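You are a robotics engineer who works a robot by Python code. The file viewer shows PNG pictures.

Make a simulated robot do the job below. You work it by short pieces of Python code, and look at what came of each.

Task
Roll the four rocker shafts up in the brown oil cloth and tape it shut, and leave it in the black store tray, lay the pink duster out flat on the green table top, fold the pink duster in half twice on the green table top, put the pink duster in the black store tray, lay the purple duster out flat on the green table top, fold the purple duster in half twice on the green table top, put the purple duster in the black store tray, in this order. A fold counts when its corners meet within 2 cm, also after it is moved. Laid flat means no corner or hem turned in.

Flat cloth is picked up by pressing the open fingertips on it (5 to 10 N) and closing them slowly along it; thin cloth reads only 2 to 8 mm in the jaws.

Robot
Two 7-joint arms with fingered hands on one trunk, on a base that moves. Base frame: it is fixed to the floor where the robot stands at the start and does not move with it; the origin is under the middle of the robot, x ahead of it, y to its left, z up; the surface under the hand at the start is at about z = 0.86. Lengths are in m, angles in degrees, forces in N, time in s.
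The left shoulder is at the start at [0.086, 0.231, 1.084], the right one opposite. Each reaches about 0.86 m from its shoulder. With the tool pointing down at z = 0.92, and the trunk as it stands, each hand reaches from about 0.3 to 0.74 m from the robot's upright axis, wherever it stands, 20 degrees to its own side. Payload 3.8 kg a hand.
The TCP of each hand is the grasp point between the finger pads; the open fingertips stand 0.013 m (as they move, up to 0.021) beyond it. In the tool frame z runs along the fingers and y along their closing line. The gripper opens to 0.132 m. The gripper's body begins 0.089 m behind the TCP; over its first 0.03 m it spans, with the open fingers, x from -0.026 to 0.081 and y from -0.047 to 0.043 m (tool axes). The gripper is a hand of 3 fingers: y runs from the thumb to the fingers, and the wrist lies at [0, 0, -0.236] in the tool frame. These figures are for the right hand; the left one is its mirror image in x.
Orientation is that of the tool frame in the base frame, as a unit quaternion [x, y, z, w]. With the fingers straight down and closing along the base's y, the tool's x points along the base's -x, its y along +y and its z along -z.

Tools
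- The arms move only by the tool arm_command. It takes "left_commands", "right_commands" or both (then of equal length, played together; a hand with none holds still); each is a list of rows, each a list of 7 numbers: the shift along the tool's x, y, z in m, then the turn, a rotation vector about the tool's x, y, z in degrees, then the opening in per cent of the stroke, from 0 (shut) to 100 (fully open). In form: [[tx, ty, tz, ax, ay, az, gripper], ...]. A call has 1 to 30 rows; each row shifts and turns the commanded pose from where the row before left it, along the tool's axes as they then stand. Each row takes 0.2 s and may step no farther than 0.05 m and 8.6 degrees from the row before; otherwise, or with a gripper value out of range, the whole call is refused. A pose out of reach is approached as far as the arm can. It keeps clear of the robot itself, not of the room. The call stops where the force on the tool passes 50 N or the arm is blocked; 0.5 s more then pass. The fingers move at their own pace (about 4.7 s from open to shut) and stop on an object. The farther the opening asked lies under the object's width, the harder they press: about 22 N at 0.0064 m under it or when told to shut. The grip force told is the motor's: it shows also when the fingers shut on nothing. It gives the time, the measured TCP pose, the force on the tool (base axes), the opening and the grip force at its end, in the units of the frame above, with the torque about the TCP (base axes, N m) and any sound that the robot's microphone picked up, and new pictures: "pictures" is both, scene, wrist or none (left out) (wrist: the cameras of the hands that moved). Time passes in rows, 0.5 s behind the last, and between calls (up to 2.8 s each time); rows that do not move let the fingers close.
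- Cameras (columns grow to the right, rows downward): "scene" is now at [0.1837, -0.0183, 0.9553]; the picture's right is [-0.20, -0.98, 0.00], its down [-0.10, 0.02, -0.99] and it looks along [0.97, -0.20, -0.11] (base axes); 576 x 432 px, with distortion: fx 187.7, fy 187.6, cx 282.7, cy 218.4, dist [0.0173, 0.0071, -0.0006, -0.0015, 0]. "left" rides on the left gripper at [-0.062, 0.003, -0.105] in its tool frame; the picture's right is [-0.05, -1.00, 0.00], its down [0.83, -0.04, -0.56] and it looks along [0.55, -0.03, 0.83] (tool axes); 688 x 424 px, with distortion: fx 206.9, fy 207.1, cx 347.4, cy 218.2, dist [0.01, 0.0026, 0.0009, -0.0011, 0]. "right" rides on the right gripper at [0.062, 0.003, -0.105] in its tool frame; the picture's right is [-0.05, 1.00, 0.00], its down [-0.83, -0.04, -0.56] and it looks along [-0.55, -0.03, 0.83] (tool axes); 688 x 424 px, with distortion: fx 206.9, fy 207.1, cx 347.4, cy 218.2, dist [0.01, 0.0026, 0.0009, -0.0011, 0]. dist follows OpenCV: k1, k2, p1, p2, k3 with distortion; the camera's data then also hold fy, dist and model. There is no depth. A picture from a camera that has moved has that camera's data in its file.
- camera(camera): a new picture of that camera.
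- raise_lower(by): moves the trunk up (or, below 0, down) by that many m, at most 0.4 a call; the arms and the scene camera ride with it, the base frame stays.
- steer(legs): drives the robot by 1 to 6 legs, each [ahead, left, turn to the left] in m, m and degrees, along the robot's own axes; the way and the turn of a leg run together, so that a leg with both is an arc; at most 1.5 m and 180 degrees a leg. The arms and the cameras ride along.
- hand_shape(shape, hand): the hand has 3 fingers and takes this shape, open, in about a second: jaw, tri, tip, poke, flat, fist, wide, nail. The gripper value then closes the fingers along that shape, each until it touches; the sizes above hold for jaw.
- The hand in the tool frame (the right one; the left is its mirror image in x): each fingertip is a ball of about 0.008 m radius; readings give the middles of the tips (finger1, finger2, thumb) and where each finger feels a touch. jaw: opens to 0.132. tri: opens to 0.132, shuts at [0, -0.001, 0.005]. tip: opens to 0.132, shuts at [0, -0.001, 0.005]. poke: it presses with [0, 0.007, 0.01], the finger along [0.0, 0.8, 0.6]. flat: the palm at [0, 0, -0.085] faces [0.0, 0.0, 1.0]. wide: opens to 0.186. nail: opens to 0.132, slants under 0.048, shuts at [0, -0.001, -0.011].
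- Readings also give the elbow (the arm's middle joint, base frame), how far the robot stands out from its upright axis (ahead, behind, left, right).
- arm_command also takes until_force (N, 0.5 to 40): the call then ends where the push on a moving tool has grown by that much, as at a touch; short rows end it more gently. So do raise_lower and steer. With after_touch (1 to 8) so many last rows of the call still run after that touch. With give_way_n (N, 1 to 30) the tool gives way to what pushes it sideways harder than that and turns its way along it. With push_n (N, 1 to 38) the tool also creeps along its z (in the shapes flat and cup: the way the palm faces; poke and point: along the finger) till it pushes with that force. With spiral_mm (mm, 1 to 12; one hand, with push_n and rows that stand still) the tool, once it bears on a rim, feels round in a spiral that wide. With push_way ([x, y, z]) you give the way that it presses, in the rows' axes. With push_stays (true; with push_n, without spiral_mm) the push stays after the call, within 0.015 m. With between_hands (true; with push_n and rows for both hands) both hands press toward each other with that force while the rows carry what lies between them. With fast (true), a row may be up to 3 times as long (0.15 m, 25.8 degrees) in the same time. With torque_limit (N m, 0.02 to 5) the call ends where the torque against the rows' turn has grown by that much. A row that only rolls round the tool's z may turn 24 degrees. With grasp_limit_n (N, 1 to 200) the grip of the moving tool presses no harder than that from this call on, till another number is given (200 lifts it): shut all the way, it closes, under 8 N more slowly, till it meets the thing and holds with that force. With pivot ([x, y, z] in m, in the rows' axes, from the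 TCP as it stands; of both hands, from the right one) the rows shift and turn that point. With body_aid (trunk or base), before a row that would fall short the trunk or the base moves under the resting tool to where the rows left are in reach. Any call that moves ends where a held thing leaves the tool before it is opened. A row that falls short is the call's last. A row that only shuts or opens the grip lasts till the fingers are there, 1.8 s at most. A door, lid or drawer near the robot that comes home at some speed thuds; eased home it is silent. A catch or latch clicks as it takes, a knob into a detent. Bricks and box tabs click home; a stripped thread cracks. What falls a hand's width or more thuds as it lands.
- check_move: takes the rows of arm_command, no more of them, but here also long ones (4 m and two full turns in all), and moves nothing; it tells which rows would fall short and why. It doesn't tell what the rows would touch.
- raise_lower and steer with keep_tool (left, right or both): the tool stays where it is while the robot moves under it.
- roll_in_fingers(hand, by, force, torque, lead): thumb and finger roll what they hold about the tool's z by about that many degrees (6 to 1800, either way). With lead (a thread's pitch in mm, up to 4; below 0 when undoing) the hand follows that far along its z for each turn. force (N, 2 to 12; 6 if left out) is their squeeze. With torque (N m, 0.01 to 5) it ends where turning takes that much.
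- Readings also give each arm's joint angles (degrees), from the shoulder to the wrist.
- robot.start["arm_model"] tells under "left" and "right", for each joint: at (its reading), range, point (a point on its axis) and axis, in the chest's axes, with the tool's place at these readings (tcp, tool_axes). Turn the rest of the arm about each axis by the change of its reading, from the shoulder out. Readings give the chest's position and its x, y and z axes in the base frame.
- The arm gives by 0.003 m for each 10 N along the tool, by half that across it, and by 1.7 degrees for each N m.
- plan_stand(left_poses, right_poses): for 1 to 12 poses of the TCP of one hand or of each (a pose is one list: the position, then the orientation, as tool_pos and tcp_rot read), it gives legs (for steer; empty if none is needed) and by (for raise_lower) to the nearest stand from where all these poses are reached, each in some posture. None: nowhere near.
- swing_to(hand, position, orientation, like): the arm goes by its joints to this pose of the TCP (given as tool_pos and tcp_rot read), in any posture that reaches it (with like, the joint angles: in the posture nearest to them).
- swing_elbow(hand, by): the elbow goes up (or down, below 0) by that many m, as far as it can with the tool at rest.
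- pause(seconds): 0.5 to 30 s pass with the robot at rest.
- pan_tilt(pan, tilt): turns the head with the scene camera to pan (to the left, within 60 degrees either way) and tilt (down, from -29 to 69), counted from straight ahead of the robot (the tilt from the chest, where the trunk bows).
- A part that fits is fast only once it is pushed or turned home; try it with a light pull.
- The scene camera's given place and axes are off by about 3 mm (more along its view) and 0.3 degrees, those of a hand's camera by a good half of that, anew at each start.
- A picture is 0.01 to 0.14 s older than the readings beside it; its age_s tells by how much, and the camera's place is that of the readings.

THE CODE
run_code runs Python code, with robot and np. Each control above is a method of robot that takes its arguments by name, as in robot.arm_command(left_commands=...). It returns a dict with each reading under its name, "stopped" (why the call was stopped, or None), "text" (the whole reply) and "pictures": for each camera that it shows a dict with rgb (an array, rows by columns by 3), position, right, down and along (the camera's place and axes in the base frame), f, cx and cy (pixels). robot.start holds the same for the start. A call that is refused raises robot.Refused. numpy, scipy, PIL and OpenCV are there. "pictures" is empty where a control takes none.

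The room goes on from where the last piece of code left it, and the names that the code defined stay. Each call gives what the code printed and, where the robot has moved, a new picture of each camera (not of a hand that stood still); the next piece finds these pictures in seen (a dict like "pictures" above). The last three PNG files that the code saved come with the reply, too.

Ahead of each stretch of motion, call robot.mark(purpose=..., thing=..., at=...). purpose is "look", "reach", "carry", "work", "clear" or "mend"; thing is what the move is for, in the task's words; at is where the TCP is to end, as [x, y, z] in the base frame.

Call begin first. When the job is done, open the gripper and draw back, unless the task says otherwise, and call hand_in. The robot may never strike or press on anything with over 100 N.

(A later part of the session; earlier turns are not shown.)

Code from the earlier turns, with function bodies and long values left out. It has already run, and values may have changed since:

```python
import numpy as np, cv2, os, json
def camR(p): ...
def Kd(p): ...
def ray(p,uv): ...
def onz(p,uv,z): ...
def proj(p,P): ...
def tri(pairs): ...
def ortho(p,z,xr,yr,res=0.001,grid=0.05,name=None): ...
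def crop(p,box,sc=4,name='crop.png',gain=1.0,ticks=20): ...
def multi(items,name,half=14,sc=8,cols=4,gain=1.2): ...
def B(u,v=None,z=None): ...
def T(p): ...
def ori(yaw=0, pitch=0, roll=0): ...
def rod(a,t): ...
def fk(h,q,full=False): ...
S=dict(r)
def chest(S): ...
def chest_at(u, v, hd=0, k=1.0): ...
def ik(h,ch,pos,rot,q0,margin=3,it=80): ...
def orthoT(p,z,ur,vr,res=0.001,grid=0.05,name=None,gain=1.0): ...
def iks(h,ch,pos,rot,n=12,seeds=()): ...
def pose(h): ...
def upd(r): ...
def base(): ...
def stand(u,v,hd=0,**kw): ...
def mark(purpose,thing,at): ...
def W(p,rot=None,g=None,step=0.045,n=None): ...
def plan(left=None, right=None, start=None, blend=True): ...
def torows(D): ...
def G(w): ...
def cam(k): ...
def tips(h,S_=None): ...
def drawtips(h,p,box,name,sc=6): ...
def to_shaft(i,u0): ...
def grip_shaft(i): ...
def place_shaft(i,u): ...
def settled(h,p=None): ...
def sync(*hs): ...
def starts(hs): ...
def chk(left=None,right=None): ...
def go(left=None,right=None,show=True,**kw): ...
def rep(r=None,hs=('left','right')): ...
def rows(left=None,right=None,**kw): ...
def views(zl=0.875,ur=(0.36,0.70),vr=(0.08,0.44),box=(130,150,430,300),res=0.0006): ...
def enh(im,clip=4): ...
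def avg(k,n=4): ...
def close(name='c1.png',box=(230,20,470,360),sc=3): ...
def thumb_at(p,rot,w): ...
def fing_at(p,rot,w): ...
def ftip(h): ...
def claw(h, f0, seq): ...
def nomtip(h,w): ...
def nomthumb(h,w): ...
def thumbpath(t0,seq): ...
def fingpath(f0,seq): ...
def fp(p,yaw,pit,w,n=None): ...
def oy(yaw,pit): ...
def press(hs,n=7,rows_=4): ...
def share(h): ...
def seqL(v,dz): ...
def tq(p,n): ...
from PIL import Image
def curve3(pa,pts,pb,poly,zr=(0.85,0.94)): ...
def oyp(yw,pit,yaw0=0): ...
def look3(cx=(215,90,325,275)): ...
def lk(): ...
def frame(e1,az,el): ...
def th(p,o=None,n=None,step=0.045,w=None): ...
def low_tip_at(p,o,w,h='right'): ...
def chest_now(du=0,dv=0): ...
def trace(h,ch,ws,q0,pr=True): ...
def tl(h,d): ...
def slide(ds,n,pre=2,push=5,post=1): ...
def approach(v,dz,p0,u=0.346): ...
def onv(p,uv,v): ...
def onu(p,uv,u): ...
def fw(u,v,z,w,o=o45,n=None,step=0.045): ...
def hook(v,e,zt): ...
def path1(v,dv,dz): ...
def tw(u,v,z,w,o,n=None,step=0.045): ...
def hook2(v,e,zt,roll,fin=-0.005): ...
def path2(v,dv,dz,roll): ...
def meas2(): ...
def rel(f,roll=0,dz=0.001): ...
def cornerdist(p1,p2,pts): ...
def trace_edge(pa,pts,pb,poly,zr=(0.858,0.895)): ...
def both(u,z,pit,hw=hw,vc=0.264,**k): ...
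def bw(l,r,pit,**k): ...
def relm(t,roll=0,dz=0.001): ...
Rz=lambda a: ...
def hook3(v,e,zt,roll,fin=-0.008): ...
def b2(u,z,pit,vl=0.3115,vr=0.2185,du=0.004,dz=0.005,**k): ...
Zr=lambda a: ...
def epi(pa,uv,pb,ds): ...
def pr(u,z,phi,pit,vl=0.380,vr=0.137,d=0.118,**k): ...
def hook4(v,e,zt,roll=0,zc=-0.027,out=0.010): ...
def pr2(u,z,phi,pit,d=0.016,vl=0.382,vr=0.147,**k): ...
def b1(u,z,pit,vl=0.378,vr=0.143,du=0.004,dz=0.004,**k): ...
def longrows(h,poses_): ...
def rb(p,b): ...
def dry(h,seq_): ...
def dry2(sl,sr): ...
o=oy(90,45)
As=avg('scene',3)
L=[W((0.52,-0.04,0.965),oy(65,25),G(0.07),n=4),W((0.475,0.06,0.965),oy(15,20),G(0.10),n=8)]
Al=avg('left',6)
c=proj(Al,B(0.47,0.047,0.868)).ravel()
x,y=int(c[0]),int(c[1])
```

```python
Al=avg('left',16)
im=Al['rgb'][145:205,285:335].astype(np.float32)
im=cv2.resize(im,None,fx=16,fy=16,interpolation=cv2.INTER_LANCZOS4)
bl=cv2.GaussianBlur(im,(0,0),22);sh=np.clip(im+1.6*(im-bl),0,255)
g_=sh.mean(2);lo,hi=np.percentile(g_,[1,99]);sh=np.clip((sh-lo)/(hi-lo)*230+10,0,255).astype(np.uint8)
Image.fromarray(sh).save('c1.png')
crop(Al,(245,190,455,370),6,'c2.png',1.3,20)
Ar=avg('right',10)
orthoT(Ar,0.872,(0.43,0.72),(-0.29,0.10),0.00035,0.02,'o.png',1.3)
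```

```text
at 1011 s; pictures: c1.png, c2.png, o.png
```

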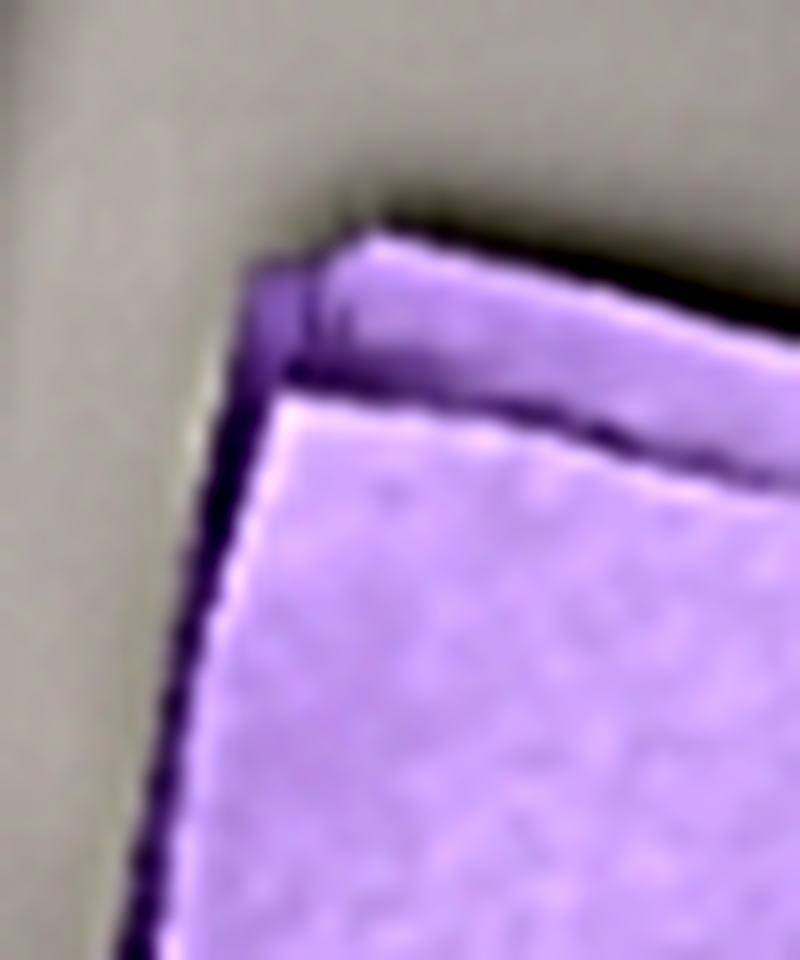

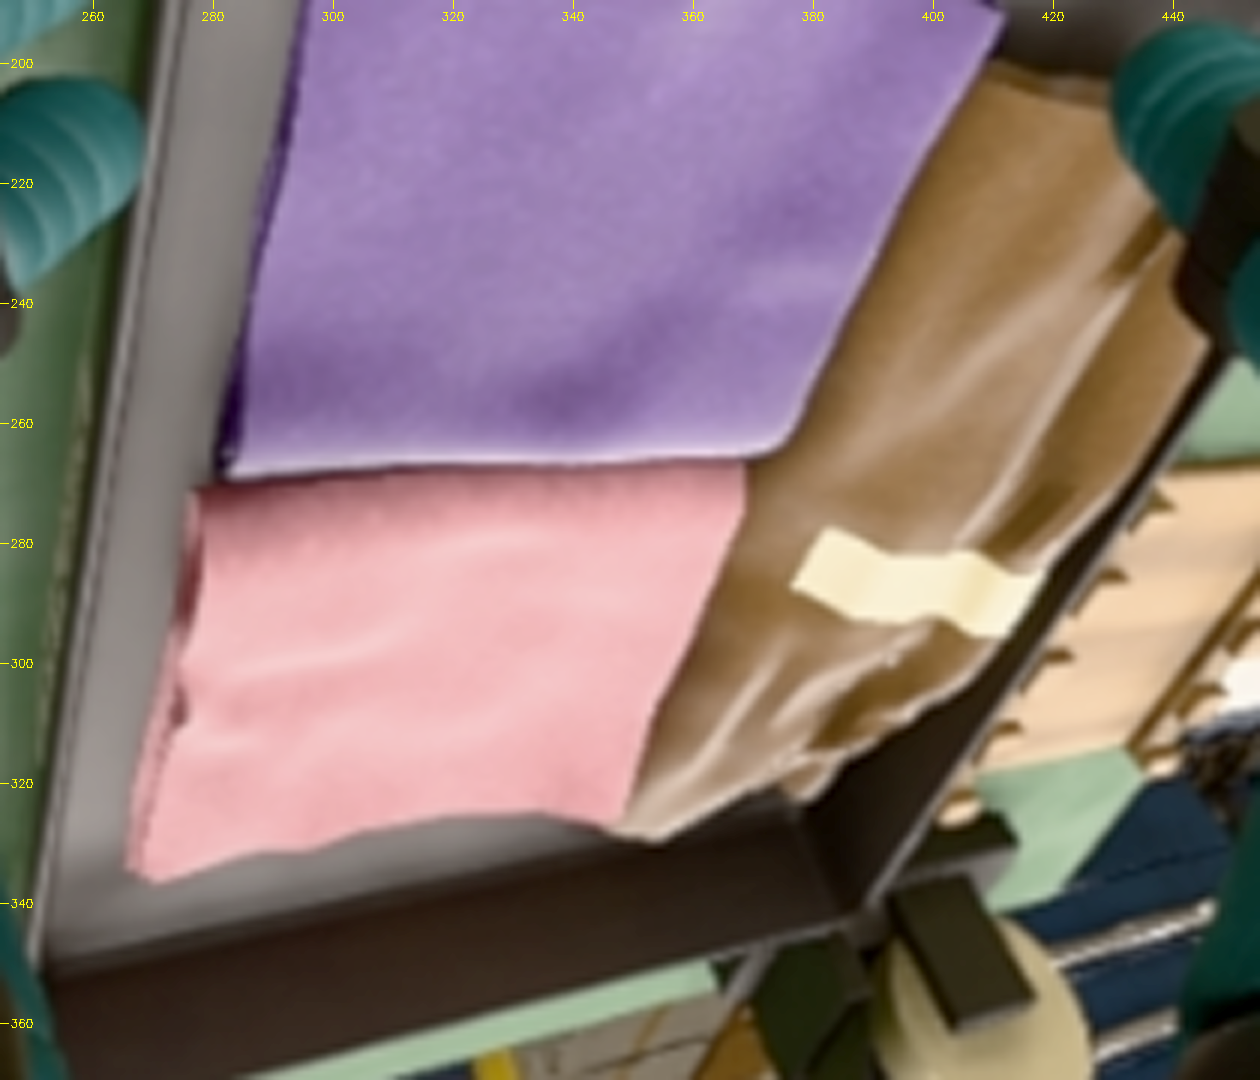

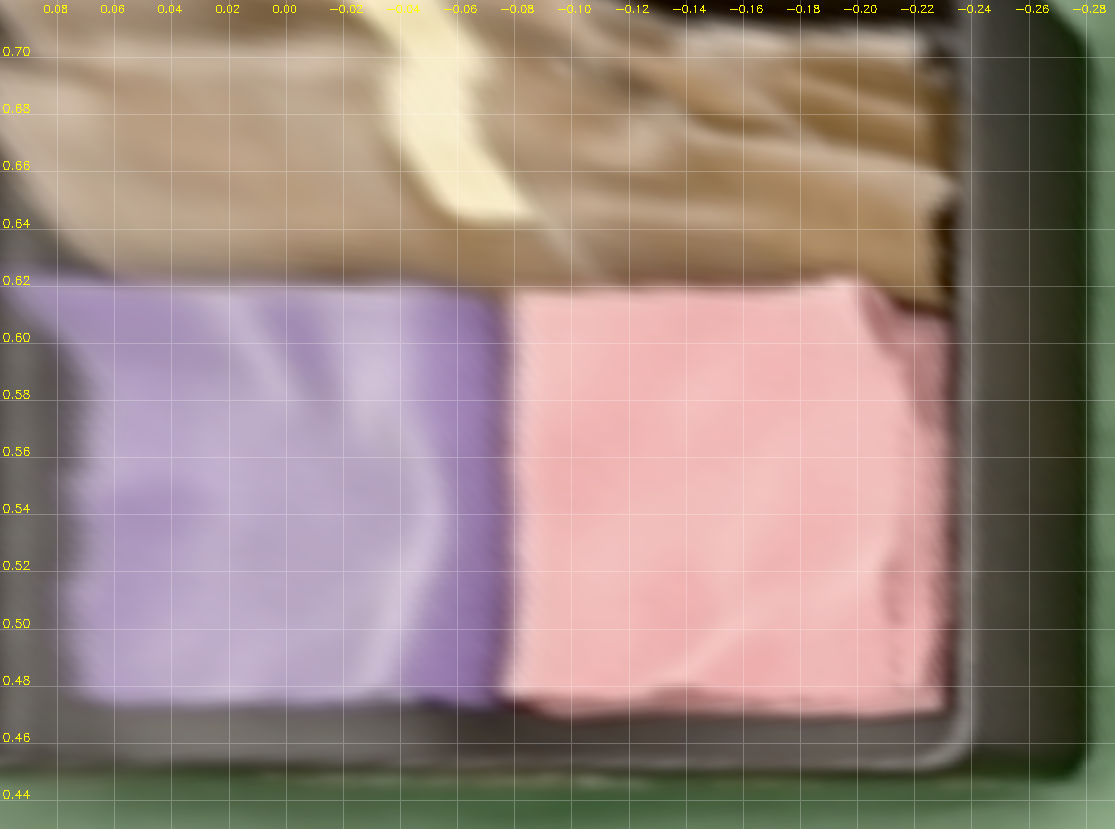

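```python
As=avg('scene',10)
crop(As,(200,225,370,270),8,'c3.png',1.5,5)
crop(Al,(380,165,430,215),16,'c1.png',1.5,5)
crop(Ar,(325,240,365,280),16,'c2.png',1.5,5)
X,e=tri([(Al,(411.5,191)),(As,(223,240))]);print('purple top fold end',T(X).round(4),e)
print('purple bottom fold end',T(onz(Al,(407,183.5),0.867)).round(4))
X,e=tri([(Ar,(339.5,257.5)),(As,(342.5,241))]);print('pink top fold end',T(X).round(4),e)
print('pink bottom fold end',T(onz(Ar,(343,250),0.871)).round(4))
```

```text
purple top fold end [0.5936 0.0481 0.887 ] [0.0009, 0.0009]
purple bottom fold end [0.5997 0.0505 0.867 ]
pink top fold end [ 0.6098 -0.2221  0.8832] [0.0039, 0.0039]
pink bottom fold end [ 0.6104 -0.2316  0.871 ]
at 1011 s; pictures: c3.png, c1.png, c2.png
```

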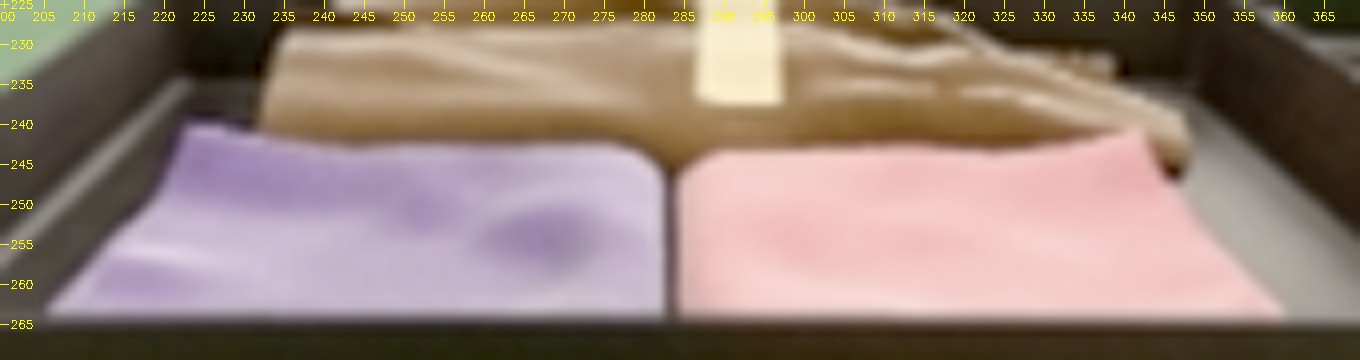

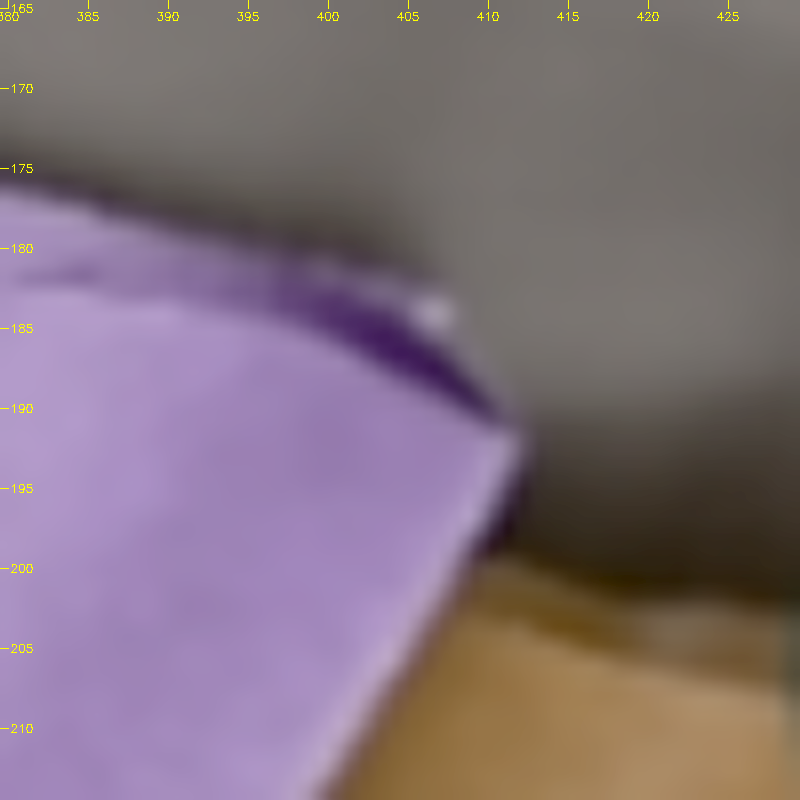

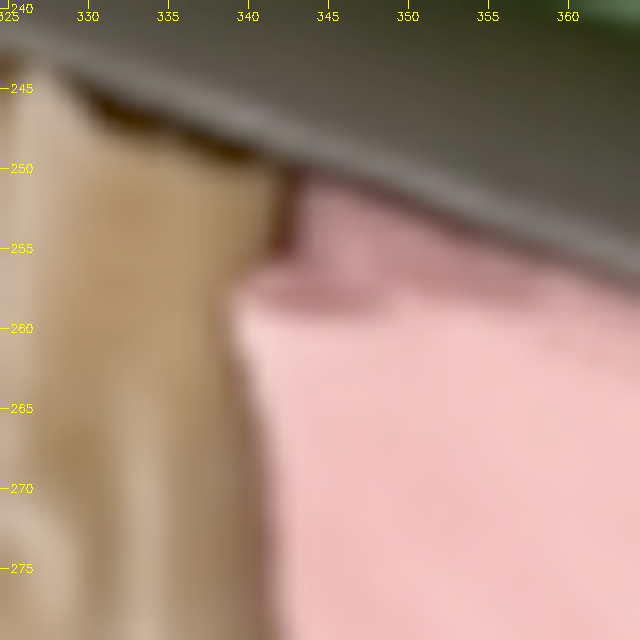

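```python
mark('clear','purple duster in the black store tray',(0.42,0.19,1.04))
L=[W((0.42,0.19,1.04),ori(90,15),100,n=6)]
Rr=[W(None,None,100,n=6)]
if chk(L,Rr): r=go(L,Rr)
Al2=avg('left',8);As=avg('scene',6)
orthoT(Al2,0.868,(0.42,0.80),(-0.32,0.12),0.0004,0.02,'o.png',1.3)
crop(As,(130,170,450,320),4,'c3.png',1.4,20)
print(S['left_gripper_width'],S['right_gripper_width'],pose('left')[0],pose('right')[0])
```

```text
6 ['every row is in reach']
t 1013.1 stopped: None
 left: T[0.4203 0.1908 1.0394] z[ 0.26 -0.01 -0.97] y[-0.97  0.   -0.26] F[ 0.2 -1.  -0.3] w0.1313 gf0.0 q[141, 96, -105, 129, -78, 77, 58]
 right: T[ 0.4624 -0.4987  1.0809] z[ 0.5   0.   -0.87] y[-0.87 -0.   -0.5 ] F[ 0.  -0.6 -0.1] w0.1321 gf0.0 q[133, 115, -97, 120, 95, -73, -148]
  > stops so far: 1
0.1313 0.1321 [0.42025465 0.19079507 1.0394    ] [ 0.46243056 -0.49872102  1.0809    ]
at 1013 s; pictures: scene, right, left, o.png, c3.png
```

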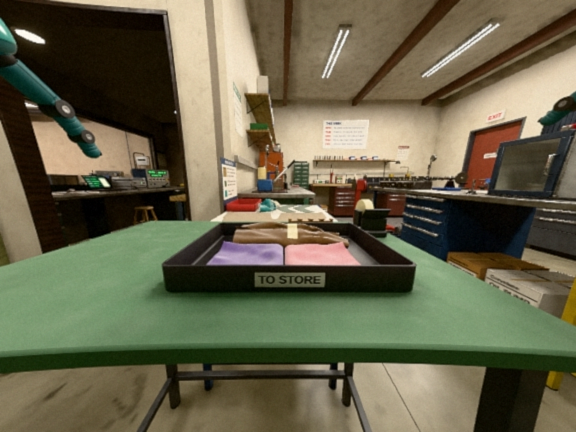

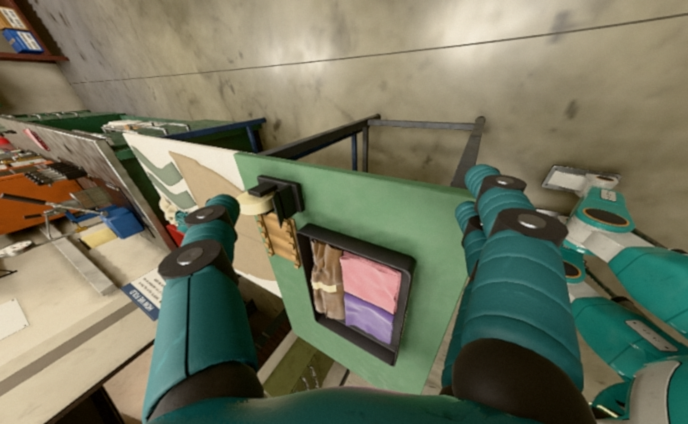

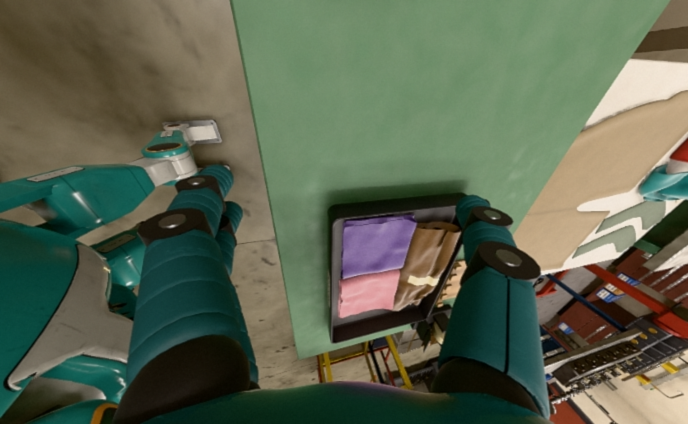

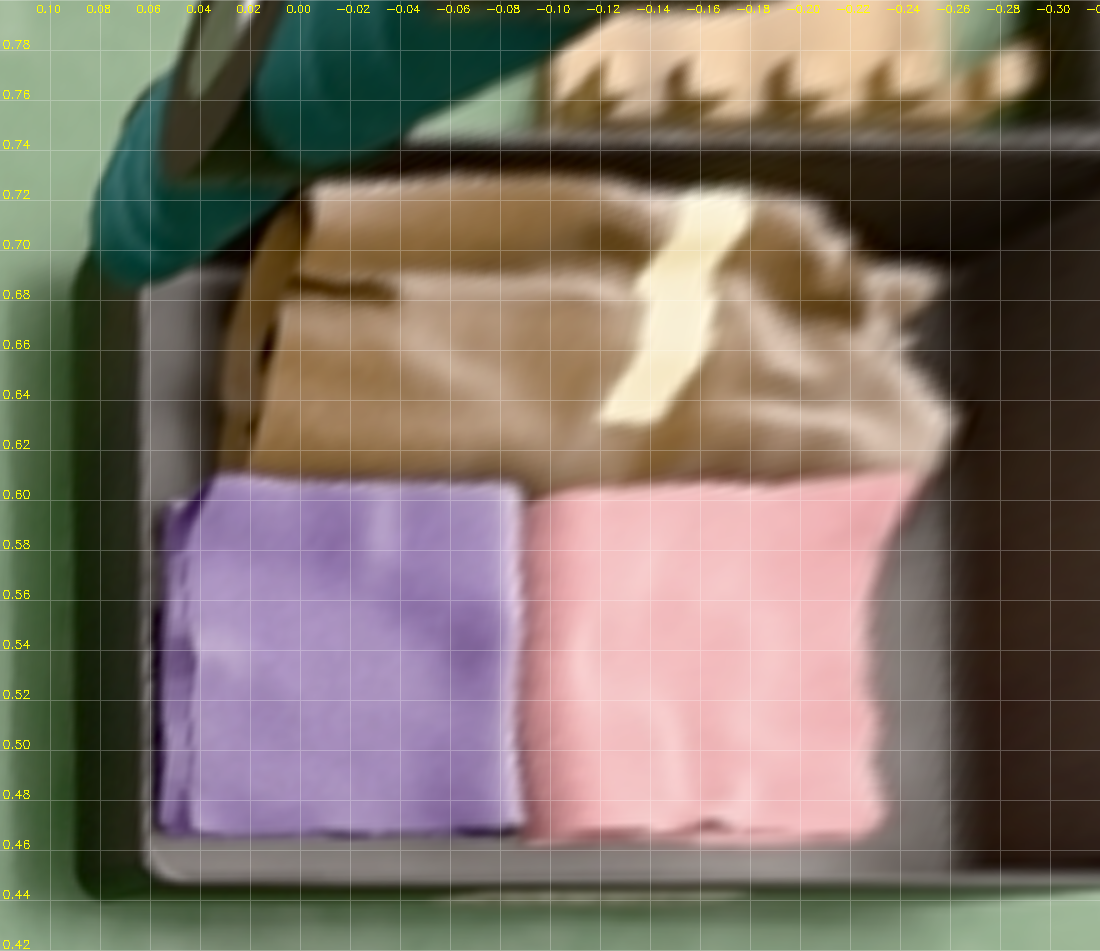

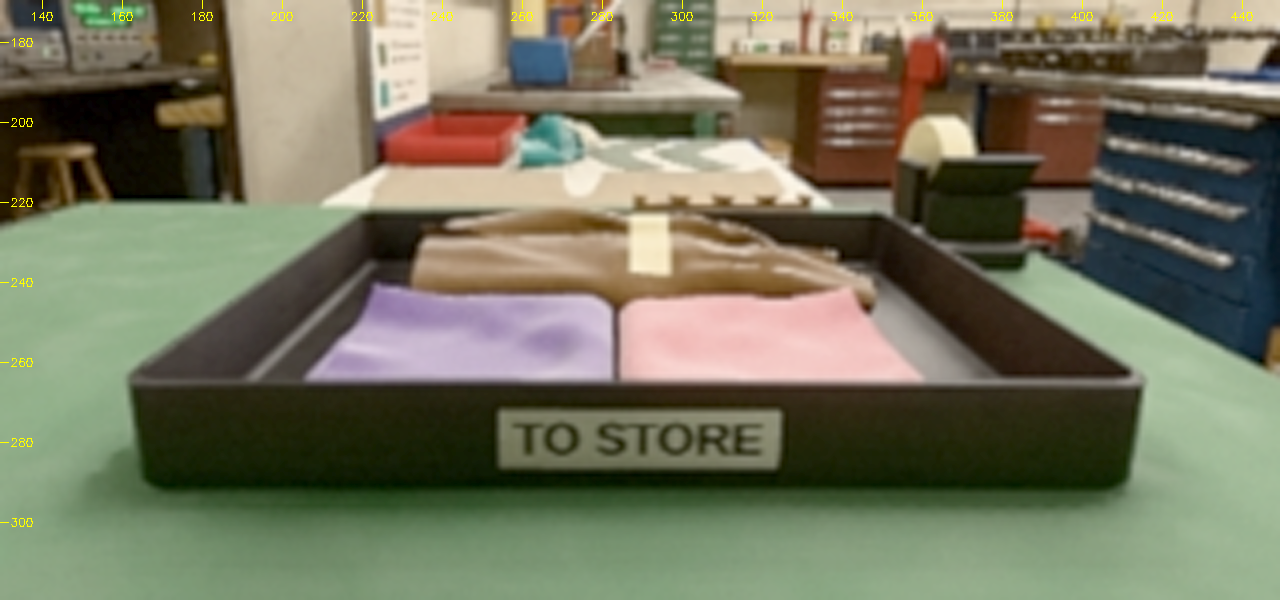

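Request:
hand_in()

```text
Handed in.
```

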